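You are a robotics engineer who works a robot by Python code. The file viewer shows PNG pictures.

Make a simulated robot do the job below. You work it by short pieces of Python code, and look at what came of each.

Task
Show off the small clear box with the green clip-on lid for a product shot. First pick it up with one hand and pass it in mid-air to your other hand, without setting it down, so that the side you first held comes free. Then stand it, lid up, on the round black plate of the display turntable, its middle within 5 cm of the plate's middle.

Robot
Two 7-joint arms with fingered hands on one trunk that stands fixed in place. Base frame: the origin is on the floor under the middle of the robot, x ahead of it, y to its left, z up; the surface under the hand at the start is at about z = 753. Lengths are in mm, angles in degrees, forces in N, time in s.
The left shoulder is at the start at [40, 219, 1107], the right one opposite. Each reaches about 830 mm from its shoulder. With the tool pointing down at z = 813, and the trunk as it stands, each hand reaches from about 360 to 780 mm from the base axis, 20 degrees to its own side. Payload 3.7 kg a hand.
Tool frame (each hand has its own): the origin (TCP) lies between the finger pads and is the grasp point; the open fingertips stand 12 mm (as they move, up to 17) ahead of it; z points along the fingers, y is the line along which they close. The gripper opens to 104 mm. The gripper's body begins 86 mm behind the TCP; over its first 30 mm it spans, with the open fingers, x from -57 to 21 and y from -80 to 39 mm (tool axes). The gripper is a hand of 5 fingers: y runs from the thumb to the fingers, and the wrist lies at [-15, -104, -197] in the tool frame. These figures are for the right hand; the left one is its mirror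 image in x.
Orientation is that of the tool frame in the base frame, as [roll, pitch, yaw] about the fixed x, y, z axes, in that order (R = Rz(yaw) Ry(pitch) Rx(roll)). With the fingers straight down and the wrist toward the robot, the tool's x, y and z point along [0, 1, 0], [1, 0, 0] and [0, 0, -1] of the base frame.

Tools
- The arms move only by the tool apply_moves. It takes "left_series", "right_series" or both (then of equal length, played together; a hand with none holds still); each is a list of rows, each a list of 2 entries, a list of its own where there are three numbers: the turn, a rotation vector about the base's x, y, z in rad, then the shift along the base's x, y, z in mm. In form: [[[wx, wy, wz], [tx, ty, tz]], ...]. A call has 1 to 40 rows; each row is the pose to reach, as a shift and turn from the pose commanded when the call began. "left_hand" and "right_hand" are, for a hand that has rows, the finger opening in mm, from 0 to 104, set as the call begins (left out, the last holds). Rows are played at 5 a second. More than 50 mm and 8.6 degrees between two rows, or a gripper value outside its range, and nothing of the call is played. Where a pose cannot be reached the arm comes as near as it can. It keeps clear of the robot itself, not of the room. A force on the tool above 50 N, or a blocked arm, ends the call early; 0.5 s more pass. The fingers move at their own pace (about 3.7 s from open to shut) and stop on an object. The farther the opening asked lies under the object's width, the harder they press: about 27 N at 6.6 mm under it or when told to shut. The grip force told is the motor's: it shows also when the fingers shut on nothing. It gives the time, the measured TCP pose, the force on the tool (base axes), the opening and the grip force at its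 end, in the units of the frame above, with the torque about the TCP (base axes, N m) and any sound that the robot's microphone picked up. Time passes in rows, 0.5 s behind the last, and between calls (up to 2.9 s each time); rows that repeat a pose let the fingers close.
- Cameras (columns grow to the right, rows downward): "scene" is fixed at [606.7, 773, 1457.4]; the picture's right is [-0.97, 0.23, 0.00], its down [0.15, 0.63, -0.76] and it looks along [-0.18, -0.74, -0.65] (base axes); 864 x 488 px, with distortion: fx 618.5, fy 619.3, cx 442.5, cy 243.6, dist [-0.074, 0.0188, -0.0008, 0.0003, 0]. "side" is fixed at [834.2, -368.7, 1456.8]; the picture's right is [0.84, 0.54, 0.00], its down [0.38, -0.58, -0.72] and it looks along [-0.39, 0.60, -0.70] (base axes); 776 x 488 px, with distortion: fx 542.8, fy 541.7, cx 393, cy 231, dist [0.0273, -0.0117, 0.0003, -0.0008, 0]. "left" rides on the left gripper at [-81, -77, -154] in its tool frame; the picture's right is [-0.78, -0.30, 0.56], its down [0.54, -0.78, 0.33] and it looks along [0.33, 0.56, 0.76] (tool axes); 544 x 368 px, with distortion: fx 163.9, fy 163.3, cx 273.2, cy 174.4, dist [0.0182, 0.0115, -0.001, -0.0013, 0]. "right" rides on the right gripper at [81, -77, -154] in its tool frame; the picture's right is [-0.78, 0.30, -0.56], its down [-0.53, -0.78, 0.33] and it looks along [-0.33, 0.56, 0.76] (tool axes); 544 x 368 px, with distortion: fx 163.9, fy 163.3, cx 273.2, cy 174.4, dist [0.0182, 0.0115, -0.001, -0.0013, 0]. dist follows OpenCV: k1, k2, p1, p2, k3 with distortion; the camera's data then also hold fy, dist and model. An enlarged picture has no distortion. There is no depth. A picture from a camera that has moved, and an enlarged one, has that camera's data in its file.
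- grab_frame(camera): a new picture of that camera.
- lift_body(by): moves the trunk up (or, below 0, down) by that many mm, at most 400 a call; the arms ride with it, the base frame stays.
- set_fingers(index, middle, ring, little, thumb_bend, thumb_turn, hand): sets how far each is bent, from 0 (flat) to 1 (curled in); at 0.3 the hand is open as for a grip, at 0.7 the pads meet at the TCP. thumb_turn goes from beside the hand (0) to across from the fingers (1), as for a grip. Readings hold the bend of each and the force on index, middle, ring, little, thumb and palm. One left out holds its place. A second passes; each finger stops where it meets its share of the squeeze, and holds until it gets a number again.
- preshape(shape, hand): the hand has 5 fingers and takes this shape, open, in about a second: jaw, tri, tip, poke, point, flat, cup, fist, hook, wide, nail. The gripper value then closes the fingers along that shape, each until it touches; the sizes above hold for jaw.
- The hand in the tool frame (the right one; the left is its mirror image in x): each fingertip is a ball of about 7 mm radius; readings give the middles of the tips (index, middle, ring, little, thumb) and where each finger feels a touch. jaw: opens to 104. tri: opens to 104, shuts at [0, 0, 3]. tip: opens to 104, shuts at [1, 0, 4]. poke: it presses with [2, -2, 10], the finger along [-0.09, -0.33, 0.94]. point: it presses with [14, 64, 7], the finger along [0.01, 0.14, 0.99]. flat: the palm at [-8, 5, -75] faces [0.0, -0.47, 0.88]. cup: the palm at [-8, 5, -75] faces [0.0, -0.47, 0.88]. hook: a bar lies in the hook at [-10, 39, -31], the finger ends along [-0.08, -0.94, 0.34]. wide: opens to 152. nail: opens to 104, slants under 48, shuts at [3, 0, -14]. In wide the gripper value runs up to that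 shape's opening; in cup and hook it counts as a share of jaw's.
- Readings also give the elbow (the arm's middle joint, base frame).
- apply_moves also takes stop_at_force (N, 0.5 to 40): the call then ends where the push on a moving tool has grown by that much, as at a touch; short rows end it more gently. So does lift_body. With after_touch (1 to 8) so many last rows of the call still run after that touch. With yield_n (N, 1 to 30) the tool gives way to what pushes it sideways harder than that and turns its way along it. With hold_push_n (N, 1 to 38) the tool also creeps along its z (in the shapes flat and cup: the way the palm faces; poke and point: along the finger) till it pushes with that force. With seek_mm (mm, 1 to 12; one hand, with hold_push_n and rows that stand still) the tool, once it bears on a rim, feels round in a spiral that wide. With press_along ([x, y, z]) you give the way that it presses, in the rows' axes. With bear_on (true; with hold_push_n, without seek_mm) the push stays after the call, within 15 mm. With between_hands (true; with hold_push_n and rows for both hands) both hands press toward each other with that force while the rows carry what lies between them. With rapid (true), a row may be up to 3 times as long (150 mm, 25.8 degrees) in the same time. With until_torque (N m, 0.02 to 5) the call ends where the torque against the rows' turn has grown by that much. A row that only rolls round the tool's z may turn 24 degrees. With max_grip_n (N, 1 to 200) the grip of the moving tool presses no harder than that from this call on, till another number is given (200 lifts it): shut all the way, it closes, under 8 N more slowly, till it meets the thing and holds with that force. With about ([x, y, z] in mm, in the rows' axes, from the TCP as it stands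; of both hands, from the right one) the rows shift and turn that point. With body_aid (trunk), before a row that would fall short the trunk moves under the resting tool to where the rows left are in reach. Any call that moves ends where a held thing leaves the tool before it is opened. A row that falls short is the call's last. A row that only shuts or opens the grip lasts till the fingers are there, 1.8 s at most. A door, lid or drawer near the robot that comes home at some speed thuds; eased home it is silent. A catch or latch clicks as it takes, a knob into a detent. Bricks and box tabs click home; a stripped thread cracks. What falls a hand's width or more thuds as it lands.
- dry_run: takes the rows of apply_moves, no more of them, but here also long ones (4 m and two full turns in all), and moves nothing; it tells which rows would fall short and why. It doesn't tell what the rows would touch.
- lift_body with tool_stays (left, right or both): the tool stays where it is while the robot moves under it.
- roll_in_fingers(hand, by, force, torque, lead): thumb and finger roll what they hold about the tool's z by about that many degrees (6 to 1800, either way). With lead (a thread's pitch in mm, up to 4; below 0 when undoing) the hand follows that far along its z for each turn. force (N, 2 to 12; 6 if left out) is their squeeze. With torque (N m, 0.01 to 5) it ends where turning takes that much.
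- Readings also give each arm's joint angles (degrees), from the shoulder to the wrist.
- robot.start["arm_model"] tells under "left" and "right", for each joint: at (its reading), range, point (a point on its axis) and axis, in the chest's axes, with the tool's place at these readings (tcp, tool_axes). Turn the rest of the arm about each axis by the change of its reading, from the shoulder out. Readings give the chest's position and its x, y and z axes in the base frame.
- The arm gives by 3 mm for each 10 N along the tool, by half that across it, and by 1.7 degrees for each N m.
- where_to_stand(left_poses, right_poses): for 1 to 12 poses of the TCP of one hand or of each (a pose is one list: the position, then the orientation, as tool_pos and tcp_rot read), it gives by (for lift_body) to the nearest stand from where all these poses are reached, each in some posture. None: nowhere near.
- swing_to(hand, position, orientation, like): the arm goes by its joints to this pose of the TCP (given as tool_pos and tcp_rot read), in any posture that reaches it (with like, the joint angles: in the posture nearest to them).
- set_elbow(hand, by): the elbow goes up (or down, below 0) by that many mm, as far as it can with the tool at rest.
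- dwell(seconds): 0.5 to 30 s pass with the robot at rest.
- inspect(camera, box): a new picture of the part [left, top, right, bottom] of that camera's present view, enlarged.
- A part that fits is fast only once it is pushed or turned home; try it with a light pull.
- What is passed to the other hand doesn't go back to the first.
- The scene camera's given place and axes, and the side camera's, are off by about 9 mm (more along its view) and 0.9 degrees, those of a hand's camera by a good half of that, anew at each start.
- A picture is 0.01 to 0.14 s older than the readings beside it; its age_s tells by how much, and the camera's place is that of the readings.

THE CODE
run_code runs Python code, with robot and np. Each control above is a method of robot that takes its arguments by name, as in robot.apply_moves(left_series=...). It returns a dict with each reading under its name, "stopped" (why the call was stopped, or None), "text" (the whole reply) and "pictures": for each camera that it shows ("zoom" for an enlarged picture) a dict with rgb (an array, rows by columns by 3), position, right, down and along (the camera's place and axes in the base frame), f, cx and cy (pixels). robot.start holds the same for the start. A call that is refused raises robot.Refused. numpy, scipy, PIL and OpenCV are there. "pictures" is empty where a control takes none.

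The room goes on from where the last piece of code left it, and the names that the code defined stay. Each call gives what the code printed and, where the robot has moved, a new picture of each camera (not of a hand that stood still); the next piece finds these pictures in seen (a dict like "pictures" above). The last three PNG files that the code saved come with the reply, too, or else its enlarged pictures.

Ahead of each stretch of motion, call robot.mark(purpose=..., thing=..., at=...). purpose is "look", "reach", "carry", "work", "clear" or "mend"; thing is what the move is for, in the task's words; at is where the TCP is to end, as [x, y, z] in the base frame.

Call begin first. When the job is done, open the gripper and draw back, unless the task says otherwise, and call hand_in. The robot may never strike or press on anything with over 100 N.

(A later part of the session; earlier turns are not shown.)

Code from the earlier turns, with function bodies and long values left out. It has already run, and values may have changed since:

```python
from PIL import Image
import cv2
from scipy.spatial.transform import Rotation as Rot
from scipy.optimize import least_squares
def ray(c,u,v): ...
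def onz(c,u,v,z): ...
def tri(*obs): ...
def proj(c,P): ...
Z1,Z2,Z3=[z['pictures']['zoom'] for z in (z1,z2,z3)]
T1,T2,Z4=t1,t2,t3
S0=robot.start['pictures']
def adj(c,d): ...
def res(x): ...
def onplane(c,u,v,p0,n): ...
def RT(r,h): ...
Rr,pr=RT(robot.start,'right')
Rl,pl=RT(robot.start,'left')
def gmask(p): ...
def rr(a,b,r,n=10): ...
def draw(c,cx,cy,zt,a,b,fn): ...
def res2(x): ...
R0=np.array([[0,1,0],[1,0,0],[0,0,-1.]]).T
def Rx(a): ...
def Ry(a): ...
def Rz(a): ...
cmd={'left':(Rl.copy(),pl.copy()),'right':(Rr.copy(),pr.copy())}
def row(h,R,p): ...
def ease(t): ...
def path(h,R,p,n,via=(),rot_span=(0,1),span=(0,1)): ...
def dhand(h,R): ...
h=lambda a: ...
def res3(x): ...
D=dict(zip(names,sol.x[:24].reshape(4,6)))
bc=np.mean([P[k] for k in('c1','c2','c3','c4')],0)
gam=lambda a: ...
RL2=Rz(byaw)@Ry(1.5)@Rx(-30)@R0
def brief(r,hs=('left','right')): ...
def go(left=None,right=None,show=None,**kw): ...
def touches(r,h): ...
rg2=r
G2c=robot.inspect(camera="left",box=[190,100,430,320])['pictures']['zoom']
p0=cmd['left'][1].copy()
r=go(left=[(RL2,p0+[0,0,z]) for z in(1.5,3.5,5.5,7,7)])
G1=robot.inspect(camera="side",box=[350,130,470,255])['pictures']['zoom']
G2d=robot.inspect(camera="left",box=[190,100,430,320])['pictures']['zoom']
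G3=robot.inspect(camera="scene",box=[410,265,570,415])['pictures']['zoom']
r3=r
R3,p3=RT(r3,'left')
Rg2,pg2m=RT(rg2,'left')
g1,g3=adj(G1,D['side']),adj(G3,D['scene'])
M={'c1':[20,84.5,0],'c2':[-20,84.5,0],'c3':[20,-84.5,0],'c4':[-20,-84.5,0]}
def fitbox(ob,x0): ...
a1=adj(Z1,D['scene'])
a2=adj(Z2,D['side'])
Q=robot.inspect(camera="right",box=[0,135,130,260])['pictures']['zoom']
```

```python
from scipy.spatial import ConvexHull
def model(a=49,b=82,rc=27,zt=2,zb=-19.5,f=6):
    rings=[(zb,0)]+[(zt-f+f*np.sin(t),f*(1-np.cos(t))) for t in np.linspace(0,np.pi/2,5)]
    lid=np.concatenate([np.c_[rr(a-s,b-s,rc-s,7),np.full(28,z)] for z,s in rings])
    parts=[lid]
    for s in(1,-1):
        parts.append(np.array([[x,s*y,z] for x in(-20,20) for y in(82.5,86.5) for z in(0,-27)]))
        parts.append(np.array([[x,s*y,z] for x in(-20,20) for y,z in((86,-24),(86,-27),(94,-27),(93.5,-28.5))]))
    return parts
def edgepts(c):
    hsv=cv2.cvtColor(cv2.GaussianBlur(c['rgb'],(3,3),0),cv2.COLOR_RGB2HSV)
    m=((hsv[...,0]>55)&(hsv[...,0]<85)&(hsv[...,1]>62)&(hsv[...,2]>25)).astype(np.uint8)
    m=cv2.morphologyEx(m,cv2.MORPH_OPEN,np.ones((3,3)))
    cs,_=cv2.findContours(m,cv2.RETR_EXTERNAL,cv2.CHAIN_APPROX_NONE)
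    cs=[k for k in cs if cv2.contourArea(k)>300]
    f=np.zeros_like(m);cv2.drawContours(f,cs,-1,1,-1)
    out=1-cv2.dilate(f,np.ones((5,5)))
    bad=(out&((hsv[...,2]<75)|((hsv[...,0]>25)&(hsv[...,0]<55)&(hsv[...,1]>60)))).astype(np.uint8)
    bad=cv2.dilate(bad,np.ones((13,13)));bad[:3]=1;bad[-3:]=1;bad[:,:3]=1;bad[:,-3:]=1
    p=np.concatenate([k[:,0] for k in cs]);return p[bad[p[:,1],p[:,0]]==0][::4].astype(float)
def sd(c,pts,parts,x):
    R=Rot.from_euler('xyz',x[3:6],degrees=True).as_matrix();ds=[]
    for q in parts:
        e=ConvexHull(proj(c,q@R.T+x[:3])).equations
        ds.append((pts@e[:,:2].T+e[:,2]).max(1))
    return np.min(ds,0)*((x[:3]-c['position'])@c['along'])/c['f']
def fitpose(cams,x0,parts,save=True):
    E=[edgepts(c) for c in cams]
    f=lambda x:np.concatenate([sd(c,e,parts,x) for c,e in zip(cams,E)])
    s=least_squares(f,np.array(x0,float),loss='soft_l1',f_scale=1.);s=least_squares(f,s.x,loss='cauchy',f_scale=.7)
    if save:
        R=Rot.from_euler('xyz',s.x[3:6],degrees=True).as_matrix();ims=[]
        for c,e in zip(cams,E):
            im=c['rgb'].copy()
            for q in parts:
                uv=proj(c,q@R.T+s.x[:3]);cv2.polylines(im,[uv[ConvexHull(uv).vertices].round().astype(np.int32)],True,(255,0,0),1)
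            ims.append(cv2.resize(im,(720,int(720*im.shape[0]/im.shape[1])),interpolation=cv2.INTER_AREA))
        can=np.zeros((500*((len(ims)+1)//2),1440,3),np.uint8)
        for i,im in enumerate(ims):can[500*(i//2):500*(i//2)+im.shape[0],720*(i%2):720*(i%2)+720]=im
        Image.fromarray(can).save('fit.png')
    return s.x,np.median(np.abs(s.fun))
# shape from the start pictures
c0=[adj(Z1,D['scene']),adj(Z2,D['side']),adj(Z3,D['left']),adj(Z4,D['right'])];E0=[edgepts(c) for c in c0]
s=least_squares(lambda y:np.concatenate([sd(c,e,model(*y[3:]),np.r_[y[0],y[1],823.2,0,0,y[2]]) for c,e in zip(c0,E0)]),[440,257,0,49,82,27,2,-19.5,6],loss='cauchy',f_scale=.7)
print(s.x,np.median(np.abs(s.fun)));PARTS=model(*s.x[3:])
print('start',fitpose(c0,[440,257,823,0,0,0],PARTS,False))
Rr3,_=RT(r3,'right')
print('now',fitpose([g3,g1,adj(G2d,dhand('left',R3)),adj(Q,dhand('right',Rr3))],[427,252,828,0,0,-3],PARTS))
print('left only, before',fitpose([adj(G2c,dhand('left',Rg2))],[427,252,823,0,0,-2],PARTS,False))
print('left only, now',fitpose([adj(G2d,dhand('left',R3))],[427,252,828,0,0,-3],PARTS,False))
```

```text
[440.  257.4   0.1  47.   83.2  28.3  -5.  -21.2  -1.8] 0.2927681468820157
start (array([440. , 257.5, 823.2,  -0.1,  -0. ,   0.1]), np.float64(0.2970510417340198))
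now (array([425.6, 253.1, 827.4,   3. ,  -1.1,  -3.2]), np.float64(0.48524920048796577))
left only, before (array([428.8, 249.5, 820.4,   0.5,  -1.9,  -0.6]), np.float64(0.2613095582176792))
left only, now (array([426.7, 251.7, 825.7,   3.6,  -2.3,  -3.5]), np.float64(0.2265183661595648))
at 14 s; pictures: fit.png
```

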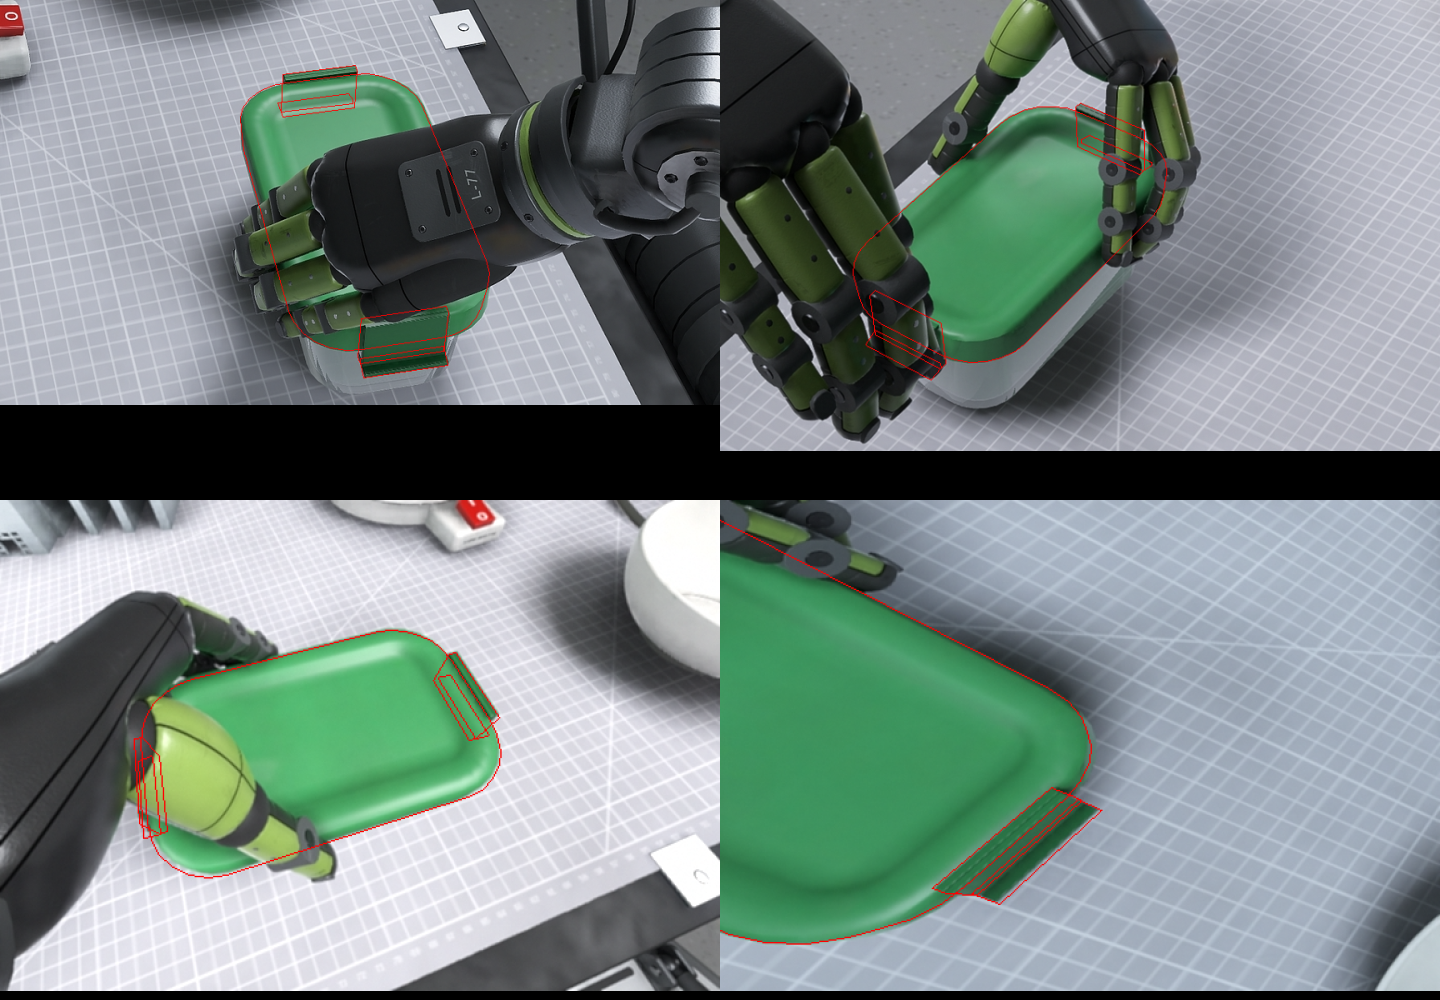

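```python
def boxpose(r,x0,use=('scene','side','left','right'),save=True):
    cams=[]
    for n in use:
        if n in('left','right'):
            R,p=RT(r,n);Rs,ps=(Rl,pl) if n=='left' else (Rr,pr);Mx=R@Rs.T
            c=dict(S0[n]);c['position']=p+Mx@(c['position']-ps)
            for k in('right','down','along'):c[k]=Mx@c[k]
            d=dhand(n,R)
        else:c=S0[n];d=D[n]
        Rb=Rot.from_euler('xyz',x0[3:6],degrees=True).as_matrix()
        uv=proj(adj(c,d),np.array([[x,y,z] for x in(-65,65) for y in(-100,100) for z in(15,-70)])@Rb.T+x0[:3])
        Hh,Ww=S0[n]['rgb'].shape[:2]
        bx=[int(max(0,uv[:,0].min())),int(max(0,uv[:,1].min())),int(min(Ww,uv[:,0].max())),int(min(Hh,uv[:,1].max()))]
        cams.append(adj(robot.inspect(camera=n,box=bx)['pictures']['zoom'],d))
    global lastcams;lastcams=cams
    x,e=fitpose(cams,x0,PARTS,save);print('box',x,round(e,2));return x
r=robot.dwell(seconds=1.5);brief(r,['left']);touches(r,'left')
xb=boxpose(r,np.array([425.6,253.1,827.4,3,-1.1,-3.2]))
```

```text
t 15.8 stopped None
   left_tool_pos: [428.0, 269.5, 822.8]
   left_tcp_rot: [-178.1, 29.9, 89.0]
   left_ft_force: [0.8, -0.8, -0.7]
   left_mean force: [-0.18, 0.01, -1.11]
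   left_wrist_torque: [0.02, 0.0, 0.01]
   left_gripper_width: 94.9
   left_grip_force: 27.0
   left_bend: [0.33, 0.35, 0.36, 0.39, 0.33, 0.98]
   left_finger forces: [12.7, 8.8, 4.3, 1.5, 25.9, 0.0]
   left_fingertips: [[-5.6, 54.3, 3.9], [12.1, 52.7, 4.0], [28.0, 52.0, -0.1], [42.6, 47.7, -15.3], [0.0, -55.7, 3.1]]
   left_touch: [[-5.5, 48.3, -3.4], [11.6, 49.5, 4.1], [26.5, 48.9, -5.5], [40.0, 44.3, -13.4], [-0.3, -50.0, -2.1]]
   left_joint angles: [10.0, 74.6, -23.6, 116.9, 74.9, -40.8, 38.6]
left idx 12.7 touch [476.3 264.8 827.1] tip [482.  260.9 820.7]
left mid 8.8 touch [477.5 275.8 812. ] tip [480.7 276.2 811.8]
left ring 4.3 touch [477.5 293.5 812.9] tip [480.4 292.1 807.4]
left lit 1.5 touch [473.4 309.3 813.2] tip [476.9 312.4 813.4]
left thumb 25.9 touch [378.1 272.  826.2] tip [372.2 269.8 821.7]
box [427.1 252.4 827.9   3.3  -0.5  -2.2] 0.48
at 16 s; pictures: scene, side, fit.png
```

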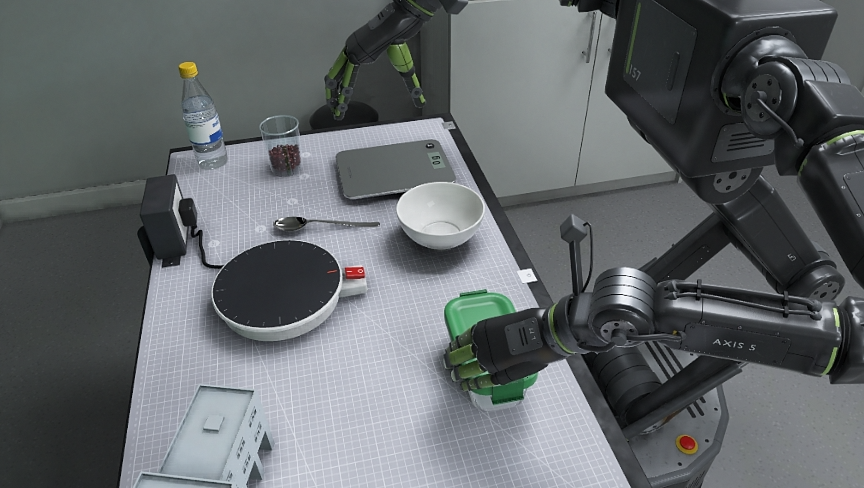

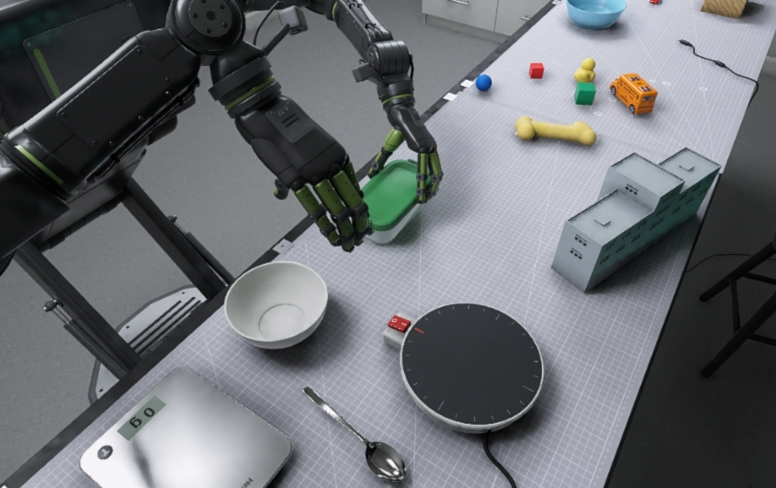

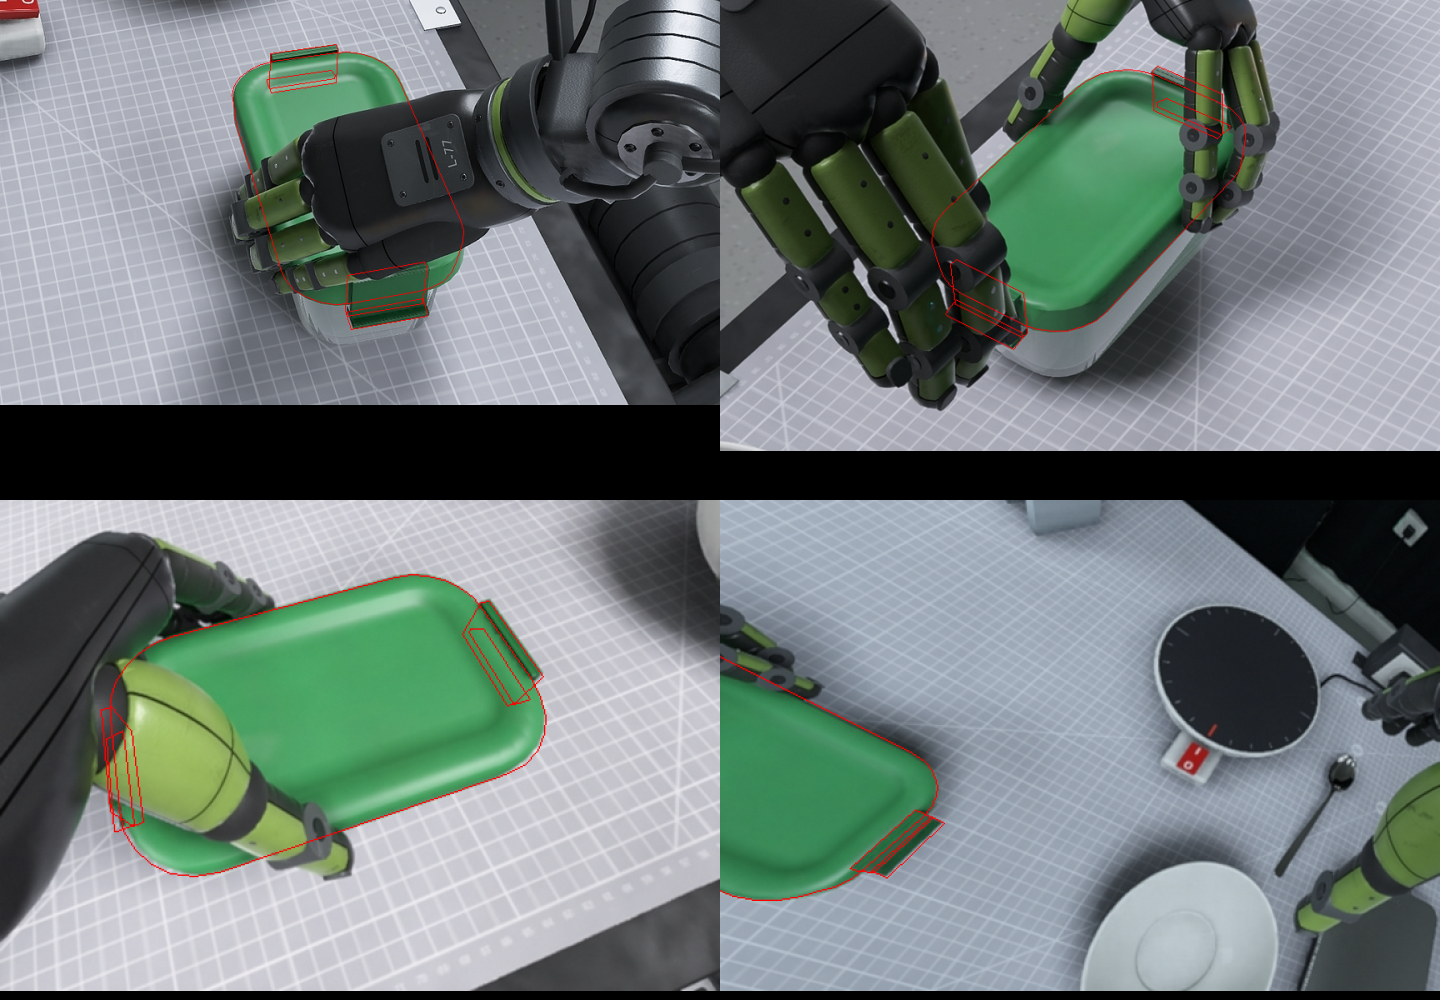

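```python
p0=cmd['left'][1].copy()
r=go(left=[(RL2,p0+[0,0,z]) for z in(1.5,4,7,10,12,13,13,13)])
touches(r,'left')
xb=boxpose(r,xb+[0,0,12,0,0,0])
```

```text
t 17.7 stopped None
   left_tool_pos: [428.4, 269.7, 834.2]
   left_tcp_rot: [-178.1, 29.9, 89.0]
   left_ft_force: [0.1, 0.2, -0.8]
   left_mean force: [-0.2, -0.15, -1.18]
   left_wrist_torque: [0.02, 0.01, -0.02]
   left_gripper_width: 94.8
   left_grip_force: 26.5
   left_bend: [0.34, 0.35, 0.36, 0.4, 0.33, 0.98]
   left_finger forces: [12.9, 8.6, 4.9, 1.4, 27.0, 0.0]
   left_fingertips: [[-5.6, 54.3, 3.9], [11.0, 52.8, 4.7], [28.0, 52.0, -0.1], [43.8, 48.5, -13.8], [0.0, -55.7, 3.1]]
   left_touch: [[-5.6, 47.7, -3.3], [12.6, 48.8, 4.8], [27.0, 48.7, -5.3], [40.3, 46.1, -14.5], [0.9, -49.9, -2.9]]
   left_joint angles: [10.9, 75.6, -22.8, 117.9, 76.0, -42.0, 39.3]
left idx 12.9 touch [476.1 264.9 838.5] tip [482.4 261.1 832.1]
left mid 8.6 touch [477.1 276.6 822.4] tip [481.1 275.1 823.1]
left ring 4.9 touch [477.7 294.1 823.9] tip [480.8 292.3 818.8]
left lit 1.4 touch [475.7 310.3 825.3] tip [478.1 312.9 822.9]
left thumb 27.0 touch [378.7 273.6 837.7] tip [372.6 270.  833.1]
box [426.8 252.6 840.3   3.8  -0.3  -2.5] 0.47
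at 18 s; pictures: scene, left, side, fit.png
```

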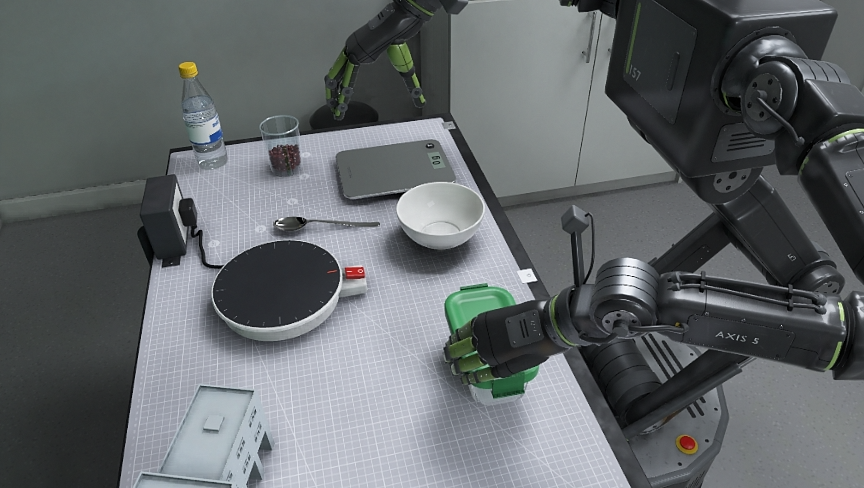

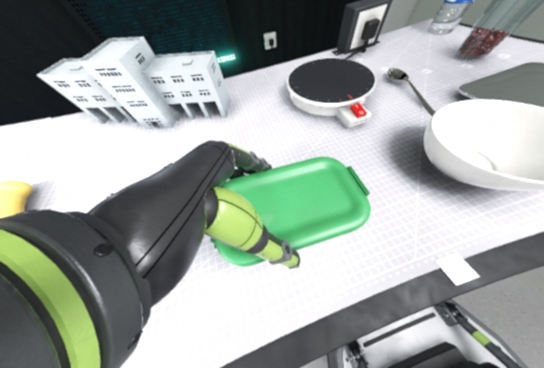

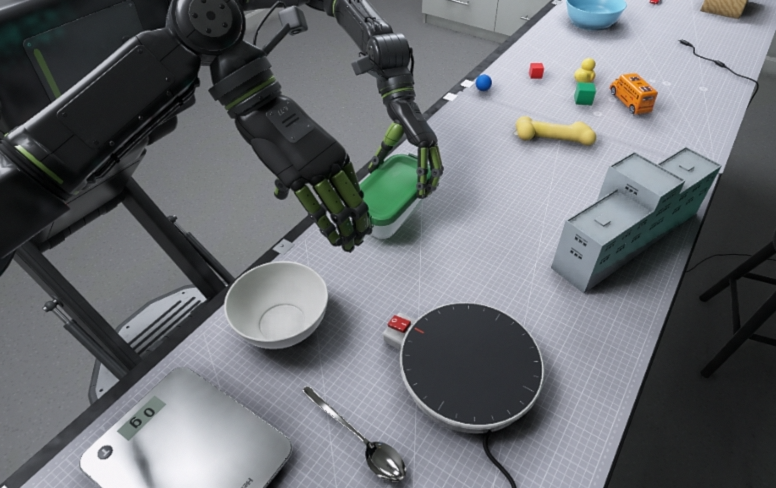

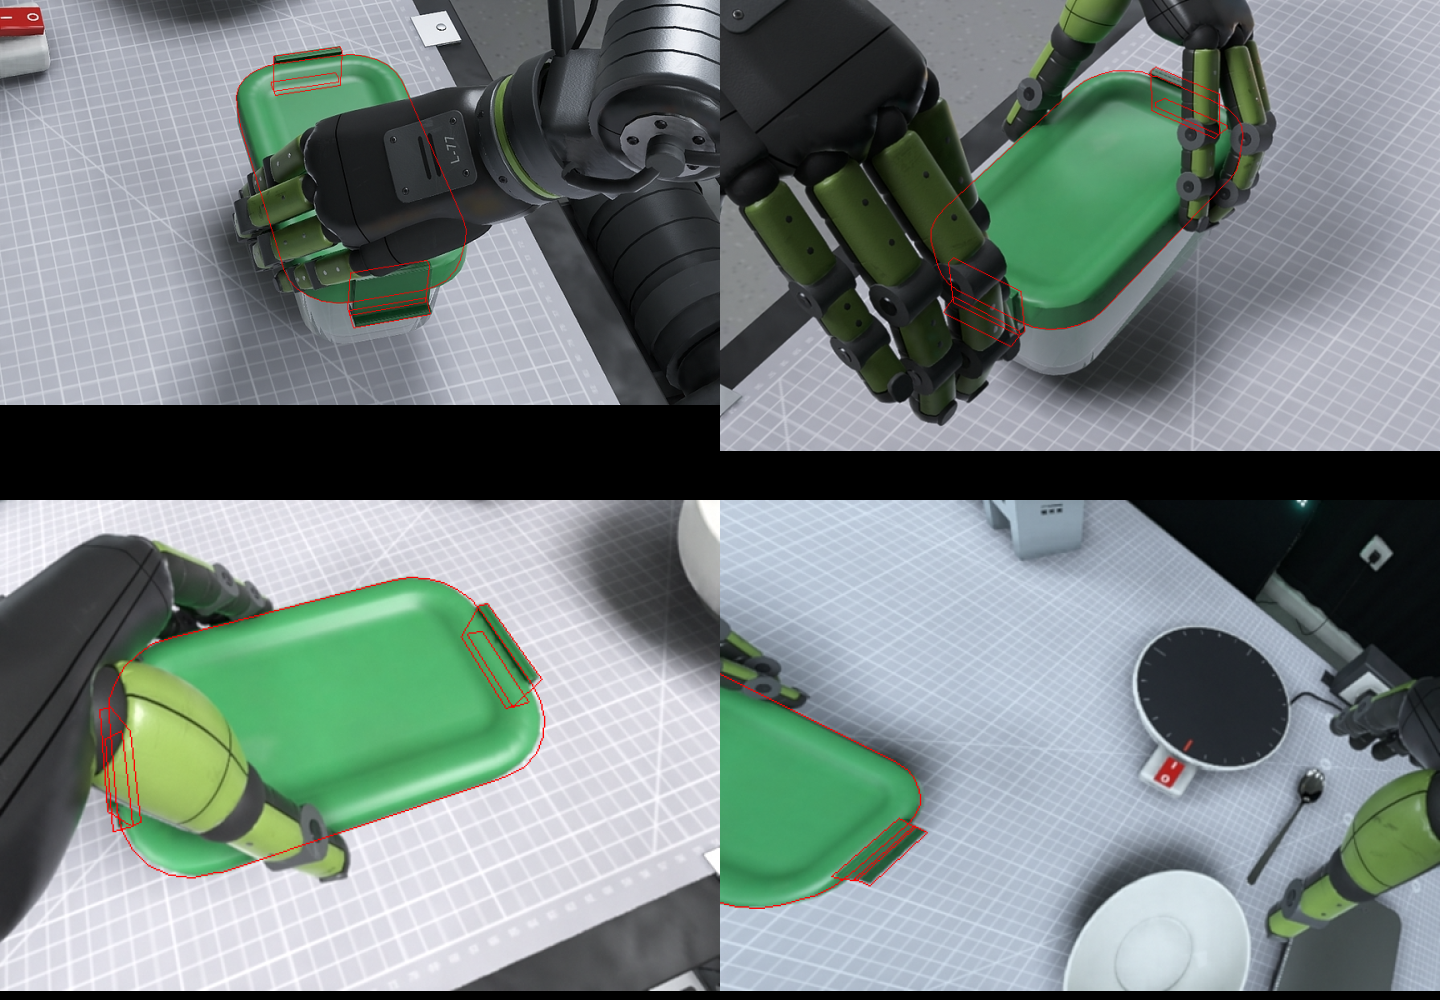

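```python
def E(x):return Rot.from_euler('xyz',x[3:6],degrees=True).as_matrix()
def hand_for_box(h,r,xb,xt):
    R,p=RT(r,h);dR=E(xt)@E(xb).T
    pn=xt[:3]+dR@(p-xb[:3])
    return dR@cmd[h][0],pn+(cmd[h][1]-p)
xh=np.array([490,170,900,0,0,0.])
RLh,pLh=hand_for_box('left',r,xb,xh)
RRb=Ry(1.5)@Rx(30)@R0;pRb=np.array([0.5,-21.5,-8.8])
RRh=E(xh)@RRb;pRh=xh[:3]+E(xh)@pRb;pRpre=pRh-RRh[:,2]*55
Rn,pn=RT(r,'left');print('left TCP in box',(pn-xb[:3])@E(xb))
print(pLh,pRh,pRpre)
print('cams',pLh+RLh@[-85,-83,-163],pRh+RRh@[85,-83,-163])
print('left cam body by pictures',(tri((adj(S0['scene'],D['scene']),574,218),(adj(S0['side'],D['side']),359,66))[0]-pn)@Rn)
n=12
Lp=path('left',RLh,pLh,n,via=[cmd['left'][1]+[12,-16,52]])
Rp=path('right',RRh,pRpre,n,via=[pRpre-RRh[:,2]*70],rot_span=(0,.85))
d=robot.dry_run(left_series=[row('left',*a) for a in Lp+[Lp[-1]]*3],right_series=[row('right',*a) for a in Rp+[(RRh,pRh),(Rx(4)@RRh,[700,21,890]),(Rx(4)@RRh,[700,21,850])]])
print(d['text'])
```

```text
left TCP in box [ 0.8 16.8 -7.2]
[490.2 186.2 893.1] [490.5 148.5 891.2] [491.7 121.  938.8]
cams [ 412.9  205.9 1078.3] [ 412.3  140.6 1077. ]
left cam body by pictures [ -89.   -88.  -169.1]
every row is in reach
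left fingertips at the last pose, as now bent (base frame): [[544.0, 180.0, 891.0], [543.0, 194.0, 882.0], [542.0, 210.0, 876.0], [538.0, 230.0, 879.0], [434.0, 185.0, 892.0]]
right fingertips at the last pose, as now bent (base frame): [[756.0, 27.0, 850.0], [757.0, 13.0, 840.0], [757.0, -3.0, 834.0], [755.0, -26.0, 841.0], [639.0, 21.0, 851.0]]
at 18 s; pictures: scene, side
```

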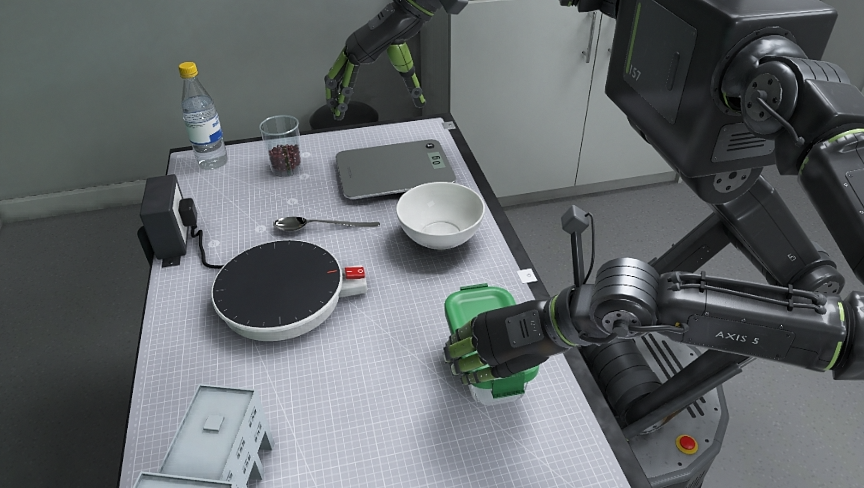

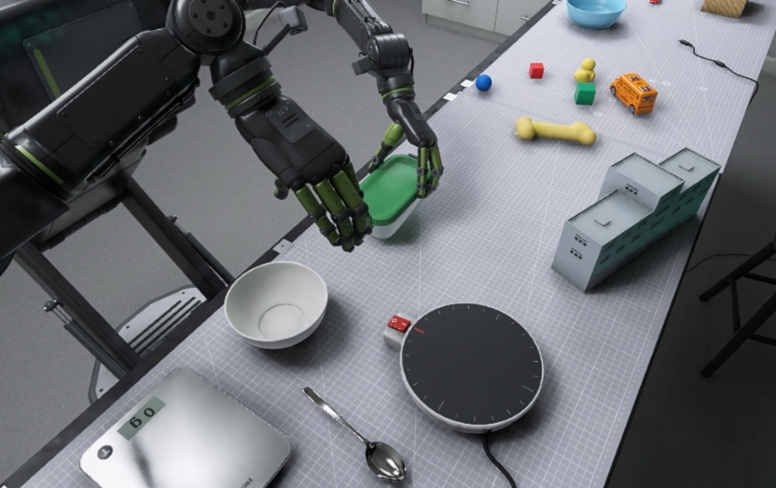

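```python
robot.mark(purpose="carry",thing="small clear box with the green clip-on lid, to the other hand",at=pLh.round().tolist())
r=robot.preshape(shape="wide",hand="right")
print(r['left_grip_force'],r['right_gripper_width'],r['stopped'])
if not r['stopped']:
    r=go(left=Lp,right=Rp,right_hand=122)
    touches(r,'left')
    xb=boxpose(r,xh)
```

```text
26.7 149.6 None
t 22.1 stopped None
   left_tool_pos: [491.6, 188.2, 893.1]
   left_tcp_rot: [-178.1, 33.6, 91.3]
   left_ft_force: [-0.4, 0.2, -0.9]
   left_wrist_torque: [0.04, -0.05, 0.02]
   left_gripper_width: 94.8
   left_grip_force: 26.8
   left_bend: [0.33, 0.35, 0.36, 0.4, 0.33, 0.98]
   left_finger forces: [11.5, 8.3, 4.8, 1.8, 25.5, 0.0]
   left_fingertips: [[-5.6, 54.3, 3.9], [12.1, 52.9, 4.2], [28.0, 50.8, -0.1], [43.0, 48.4, -13.7], [-1.1, -56.0, 3.3]]
   left_touch: [[-6.8, 48.5, -2.7], [12.2, 48.5, 4.2], [26.5, 48.3, -5.1], [39.9, 44.1, -14.1], [-0.5, -49.4, -2.6]]
   left_joint angles: [35.2, 54.6, -30.2, 114.8, 64.6, -63.3, 52.5]
   right_tool_pos: [491.5, 120.3, 938.6]
   right_tcp_rot: [-178.2, -29.7, 89.0]
   right_ft_force: [0.1, -0.6, 0.1]
   right_wrist_torque: [0.01, -0.03, -0.01]
   right_gripper_width: 121.8
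   right_grip_force: 0.1
   right_bend: [0.25, 0.25, 0.24, 0.18, 0.0, 0.98]
   right_finger forces: [0.1, 0.1, 0.0, 0.0, 0.0, 0.1]
   right_fingertips: [[5.5, 67.2, -2.4], [-11.4, 68.3, -1.3], [-28.1, 69.4, -4.3], [-43.4, 65.4, -25.2], [-0.2, -67.7, -3.3]]
   right_joint angles: [73.2, 12.6, -70.9, 101.9, -137.3, 77.7, -86.8]
left idx 11.5 touch [540.3 184.2 897.8] tip [545.9 181.6 891.5]
left mid 8.3 touch [539.8 196.2 881.5] tip [544.2 196.2 881.4]
left ring 4.8 touch [539.5 213.3 881.3] tip [541.9 211.8 876.3]
left lit 1.8 touch [535.2 229.4 881.5] tip [539.5 231.8 879.4]
left thumb 25.5 touch [442.3 189.  896.9] tip [435.6 185.2 892.5]
box [489.8 169.9 899.6   0.4  -1.2   0.3] 0.59
at 22 s; pictures: scene, right, left, side, fit.png
```

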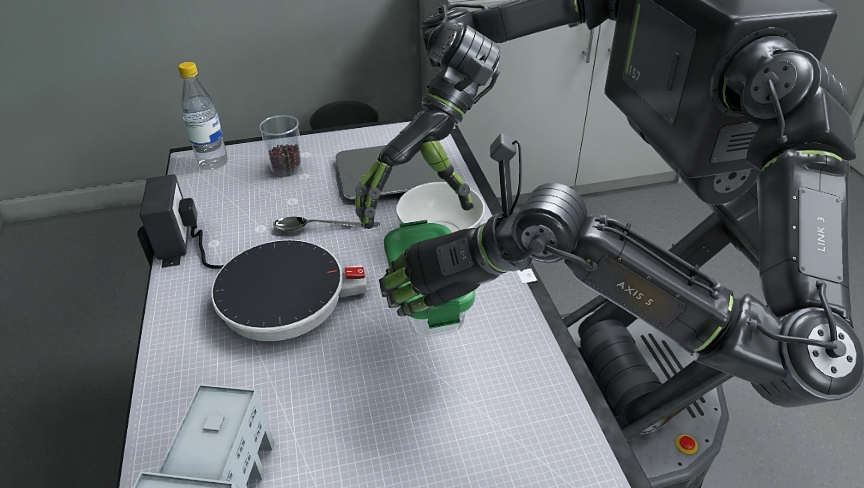

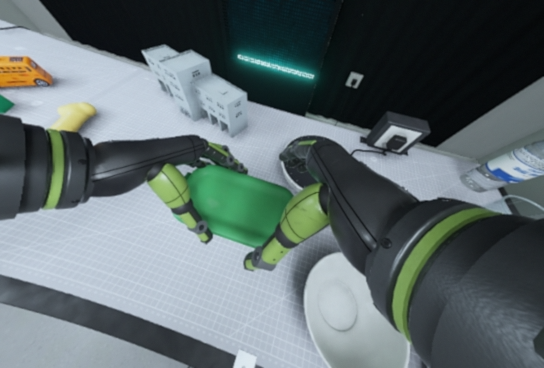

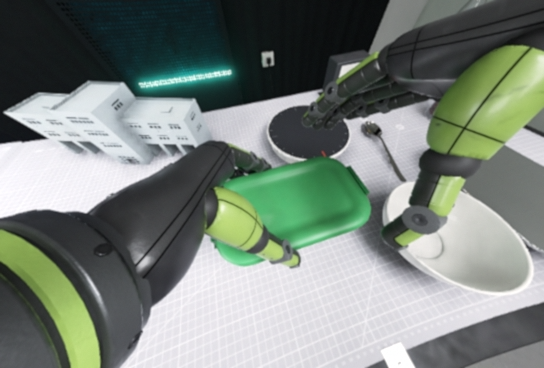

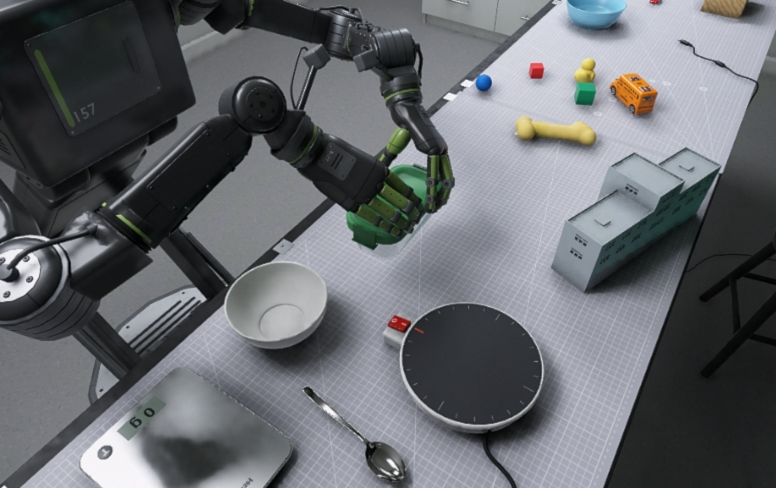

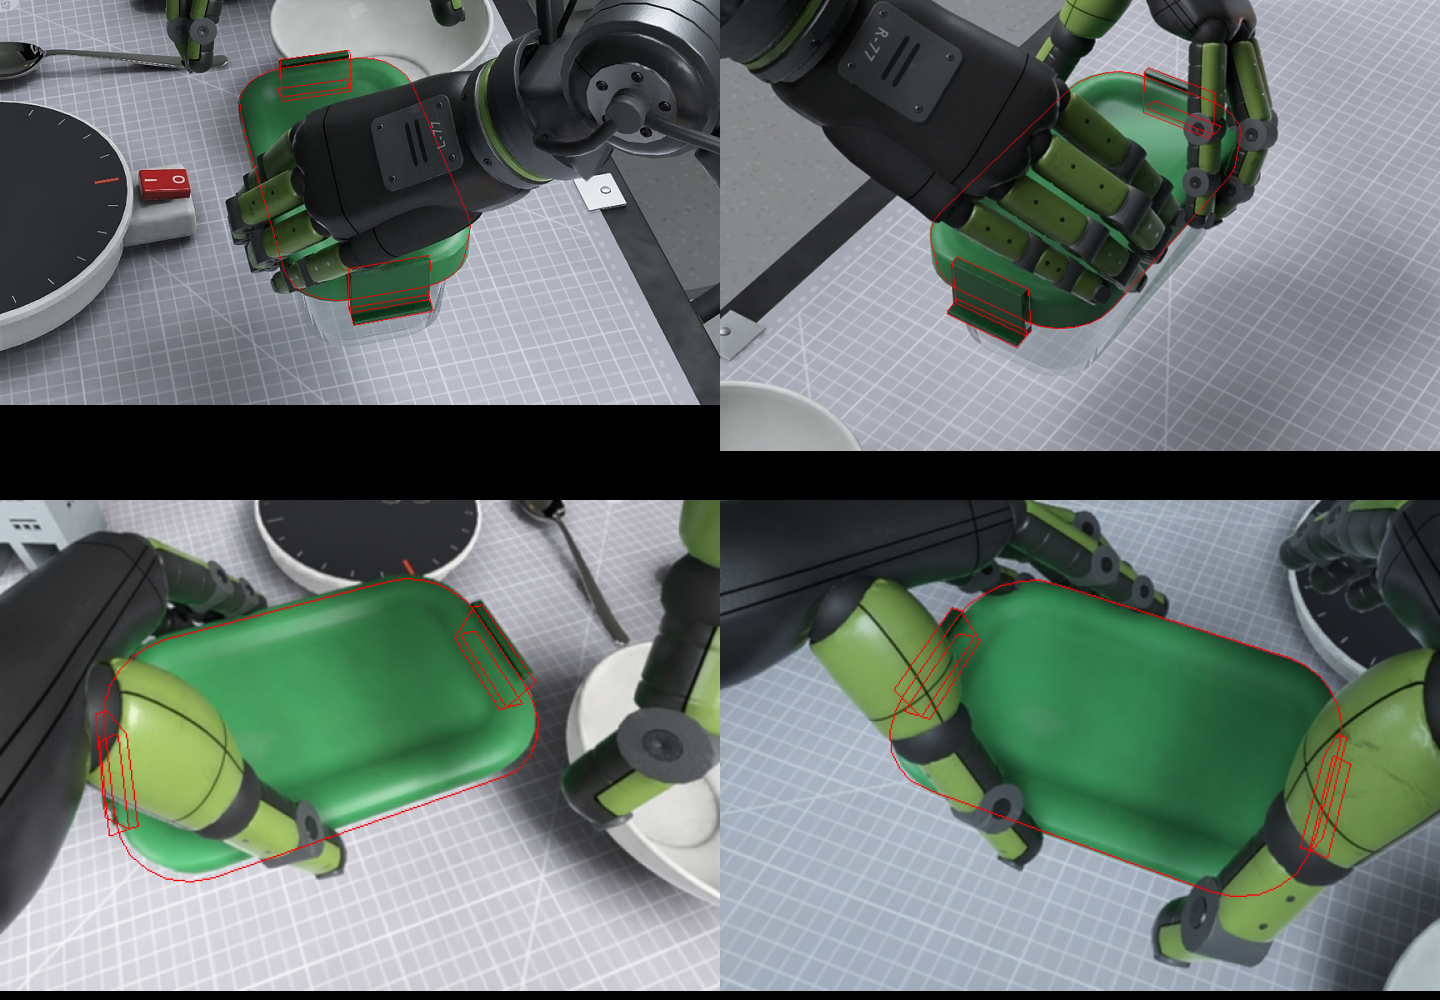

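```python
pRh=np.array([491.0,149.5,891.6])
robot.mark(purpose="reach",thing="small clear box with the green clip-on lid, in mid-air",at=pRh.round().tolist())
r=go(right=path('right',RRh,pRh,6),show=['left','right'])
touches(r,'right')
xb=boxpose(r,xb,save=False)
def tipsview(r):
    ims=[]
    for c in lastcams:
        im=c['rgb'].copy()
        for hh,col in(('left',(255,0,0)),('right',(255,255,0))):
            R,p=RT(r,hh)
            for u,v in proj(c,np.array(r[hh+'_fingertips'])@R.T+p):
                if abs(u)<5000 and abs(v)<5000:cv2.circle(im,(int(round(u)),int(round(v))),2,col,-1)
        ims.append(cv2.resize(gam(im),(800,int(800*im.shape[0]/im.shape[1])),interpolation=cv2.INTER_CUBIC))
    can=np.zeros((550*((len(ims)+1)//2),1600,3),np.uint8)
    for i,im in enumerate(ims):can[550*(i//2):550*(i//2)+im.shape[0],800*(i%2):800*(i%2)+800]=im
    Image.fromarray(can).save('tips.png')
tipsview(r)
```

```text
t 23.6 stopped None
   left_tool_pos: [490.4, 187.0, 892.9]
   left_tcp_rot: [-178.1, 33.6, 91.3]
   left_ft_force: [-0.3, -0.4, -0.6]
   left_wrist_torque: [0.01, 0.0, 0.04]
   left_gripper_width: 94.8
   left_grip_force: 27.2
   left_bend: [0.33, 0.35, 0.36, 0.4, 0.33, 0.98]
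   left_finger forces: [11.3, 8.3, 4.6, 2.5, 25.5, 0.0]
   left_fingertips: [[-5.6, 54.3, 3.9], [12.1, 52.9, 4.2], [28.0, 50.8, -0.1], [43.1, 46.5, -13.4], [-1.1, -56.0, 3.3]]
   left_touch: [[-6.3, 47.7, -3.0], [12.0, 47.7, 4.2], [26.9, 47.3, -5.5], [40.3, 43.8, -14.9], [0.1, -50.1, -3.9]]
   left_joint angles: [35.2, 54.6, -30.2, 115.0, 64.4, -63.5, 52.7]
   right_tool_pos: [491.1, 149.3, 892.6]
   right_tcp_rot: [-178.0, -29.6, 89.2]
   right_ft_force: [-0.2, -0.6, 0.1]
   right_wrist_torque: [0.01, -0.03, 0.02]
   right_gripper_width: 121.8
   right_grip_force: 0.1
   right_bend: [0.25, 0.25, 0.24, 0.18, 0.0, 0.98]
   right_finger forces: [0.0, 0.0, 0.2, 0.1, 0.0, 0.0]
   right_fingertips: [[5.5, 67.2, -2.4], [-11.4, 68.3, -1.3], [-28.1, 69.4, -4.3], [-43.4, 65.4, -25.2], [-0.2, -67.7, -3.3]]
   right_joint angles: [69.5, 8.4, -75.4, 97.2, -143.3, 73.6, -84.5]
right idx 0.0 touch None tip [558.4 153.1 895.4]
right mid 0.0 touch None tip [559.3 139.  886. ]
right ring 0.2 touch None tip [560.2 123.  880.4]
right lit 0.1 touch None tip [556.6  99.3 891.1]
right thumb 0.0 touch None tip [423.5 147.3 897.4]
box [490.4 169.8 900.4   0.5  -0.    0.1] 0.67
at 24 s; pictures: scene, right, side, tips.png
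```

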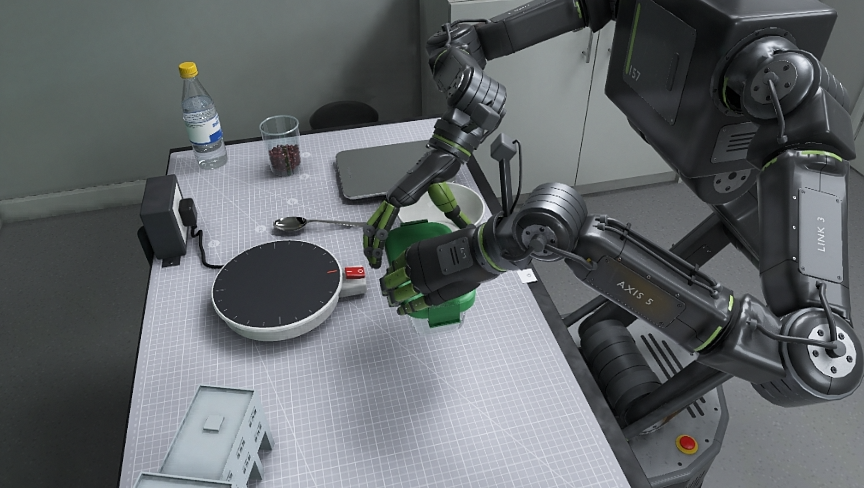

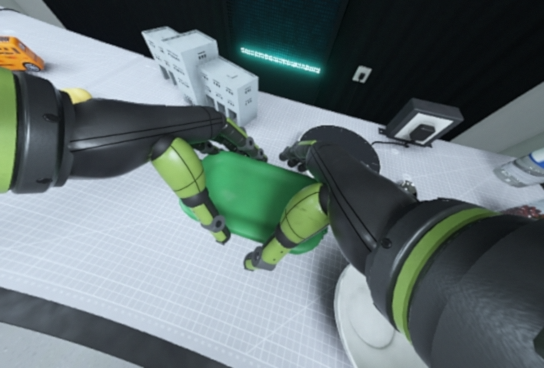

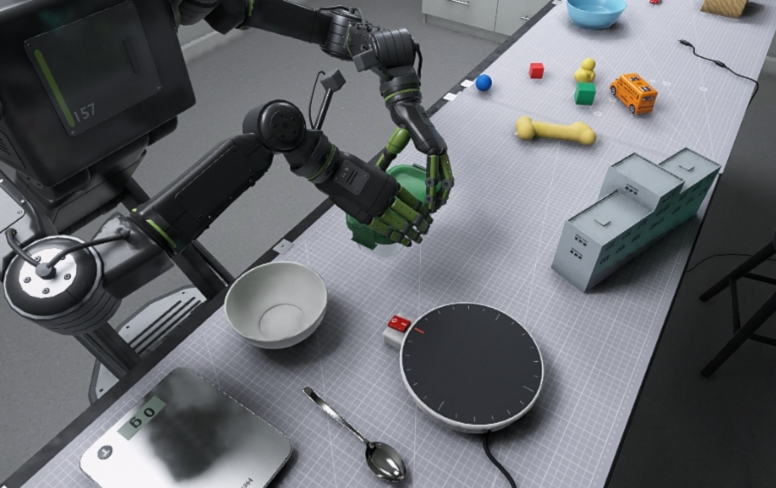

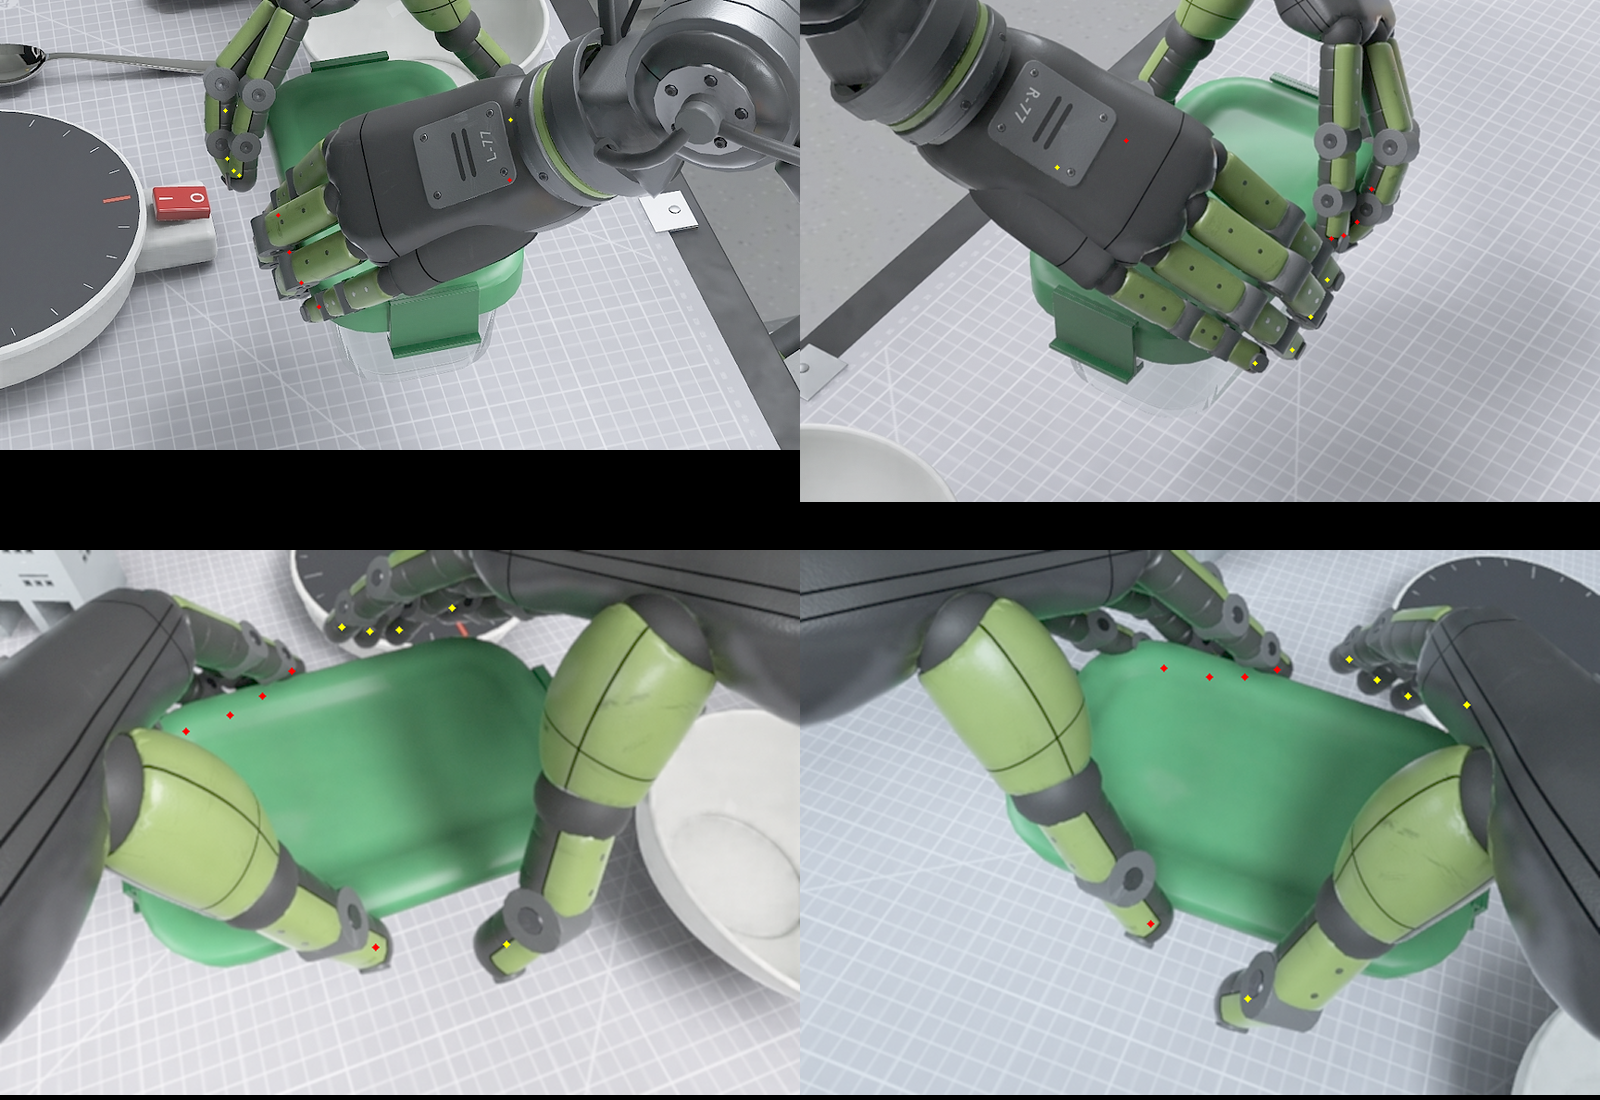

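```python
r=go(right=[(RRh,cmd['right'][1]+[-0.5,0,-1.0])]*7,right_hand=72,show=['left','right'])
touches(r,'left');touches(r,'right')
xb=boxpose(r,xb,save=False);tipsview(r)
```

```text
t 25.1 stopped None
   left_tool_pos: [490.1, 186.8, 892.7]
   left_tcp_rot: [-178.2, 33.5, 91.0]
   left_ft_force: [-1.2, 0.1, -2.0]
   left_mean force: [-1.45, -0.44, -1.32]
   left_wrist_torque: [0.08, -0.08, -0.08]
   left_gripper_width: 95.2
   left_grip_force: 26.8
   left_bend: [0.33, 0.35, 0.36, 0.41, 0.33, 0.99]
   left_finger forces: [10.0, 7.8, 5.2, 2.7, 27.2, 0.0]
   left_fingertips: [[-5.6, 54.3, 3.9], [11.0, 53.0, 4.4], [28.0, 50.8, -0.1], [42.6, 47.5, -14.0], [1.1, -56.8, 2.9]]
   left_touch: [[-6.3, 47.3, -3.0], [10.6, 49.0, 3.1], [27.4, 49.1, -6.1], [40.1, 44.5, -14.0], [1.4, -49.8, -2.8]]
   left_joint angles: [35.1, 54.6, -30.2, 115.0, 64.6, -63.3, 52.4]
   right_tool_pos: [489.6, 149.0, 891.4]
   right_tcp_rot: [-177.9, -29.6, 89.1]
   right_ft_force: [1.5, -1.0, 0.5]
   right_mean force: [1.56, -0.13, 0.41]
   right_wrist_torque: [-0.01, 0.08, 0.06]
   right_gripper_width: 92.1
   right_grip_force: 26.9
   right_bend: [0.36, 0.35, 0.36, 0.41, 0.33, 0.97]
   right_finger forces: [16.8, 8.0, 3.8, 0.9, 27.1, 0.0]
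   right_fingertips: [[5.5, 51.8, 4.3], [-11.3, 53.3, 3.9], [-27.5, 52.3, 0.0], [-42.6, 46.4, -13.8], [1.2, -56.7, 2.9]]
   right_touch: [[6.3, 48.8, 0.9], [-11.1, 47.3, 4.2], [-26.9, 47.9, -3.9], [-39.8, 42.6, -12.0], [0.5, -50.4, -1.9]]
   right_joint angles: [69.4, 8.6, -75.4, 97.3, -143.3, 73.5, -84.6]
left idx 10.0 touch [537.5 183.2 897.4] tip [544.4 180.  891.1]
left mid 7.8 touch [538.9 193.9 883. ] tip [542.8 193.5 881.6]
left ring 5.2 touch [538.9 213.  881.4] tip [540.5 210.2 876. ]
left lit 2.7 touch [534.3 228.  881.1] tip [537.3 230.1 879.6]
left thumb 27.2 touch [440.4 189.5 895.6] tip [433.2 186.1 891.2]
right idx 16.8 touch [538.4 155.  892.2] tip [541.3 156.  888.7]
right mid 8.0 touch [536.6 141.5 880.8] tip [542.6 141.2 880.7]
right ring 3.8 touch [537.2 123.8 880. ] tip [541.5 125.2 876.2]
right lit 0.9 touch [532.  108.6 880.8] tip [535.8 105.3 880.9]
right thumb 27.1 touch [439.3 148.4 894.9] tip [432.9 151.3 891.3]
box [489.6 170.3 899.6   1.   -1.   -1.2] 0.92
at 25 s; pictures: scene, right, side, tips.png
```

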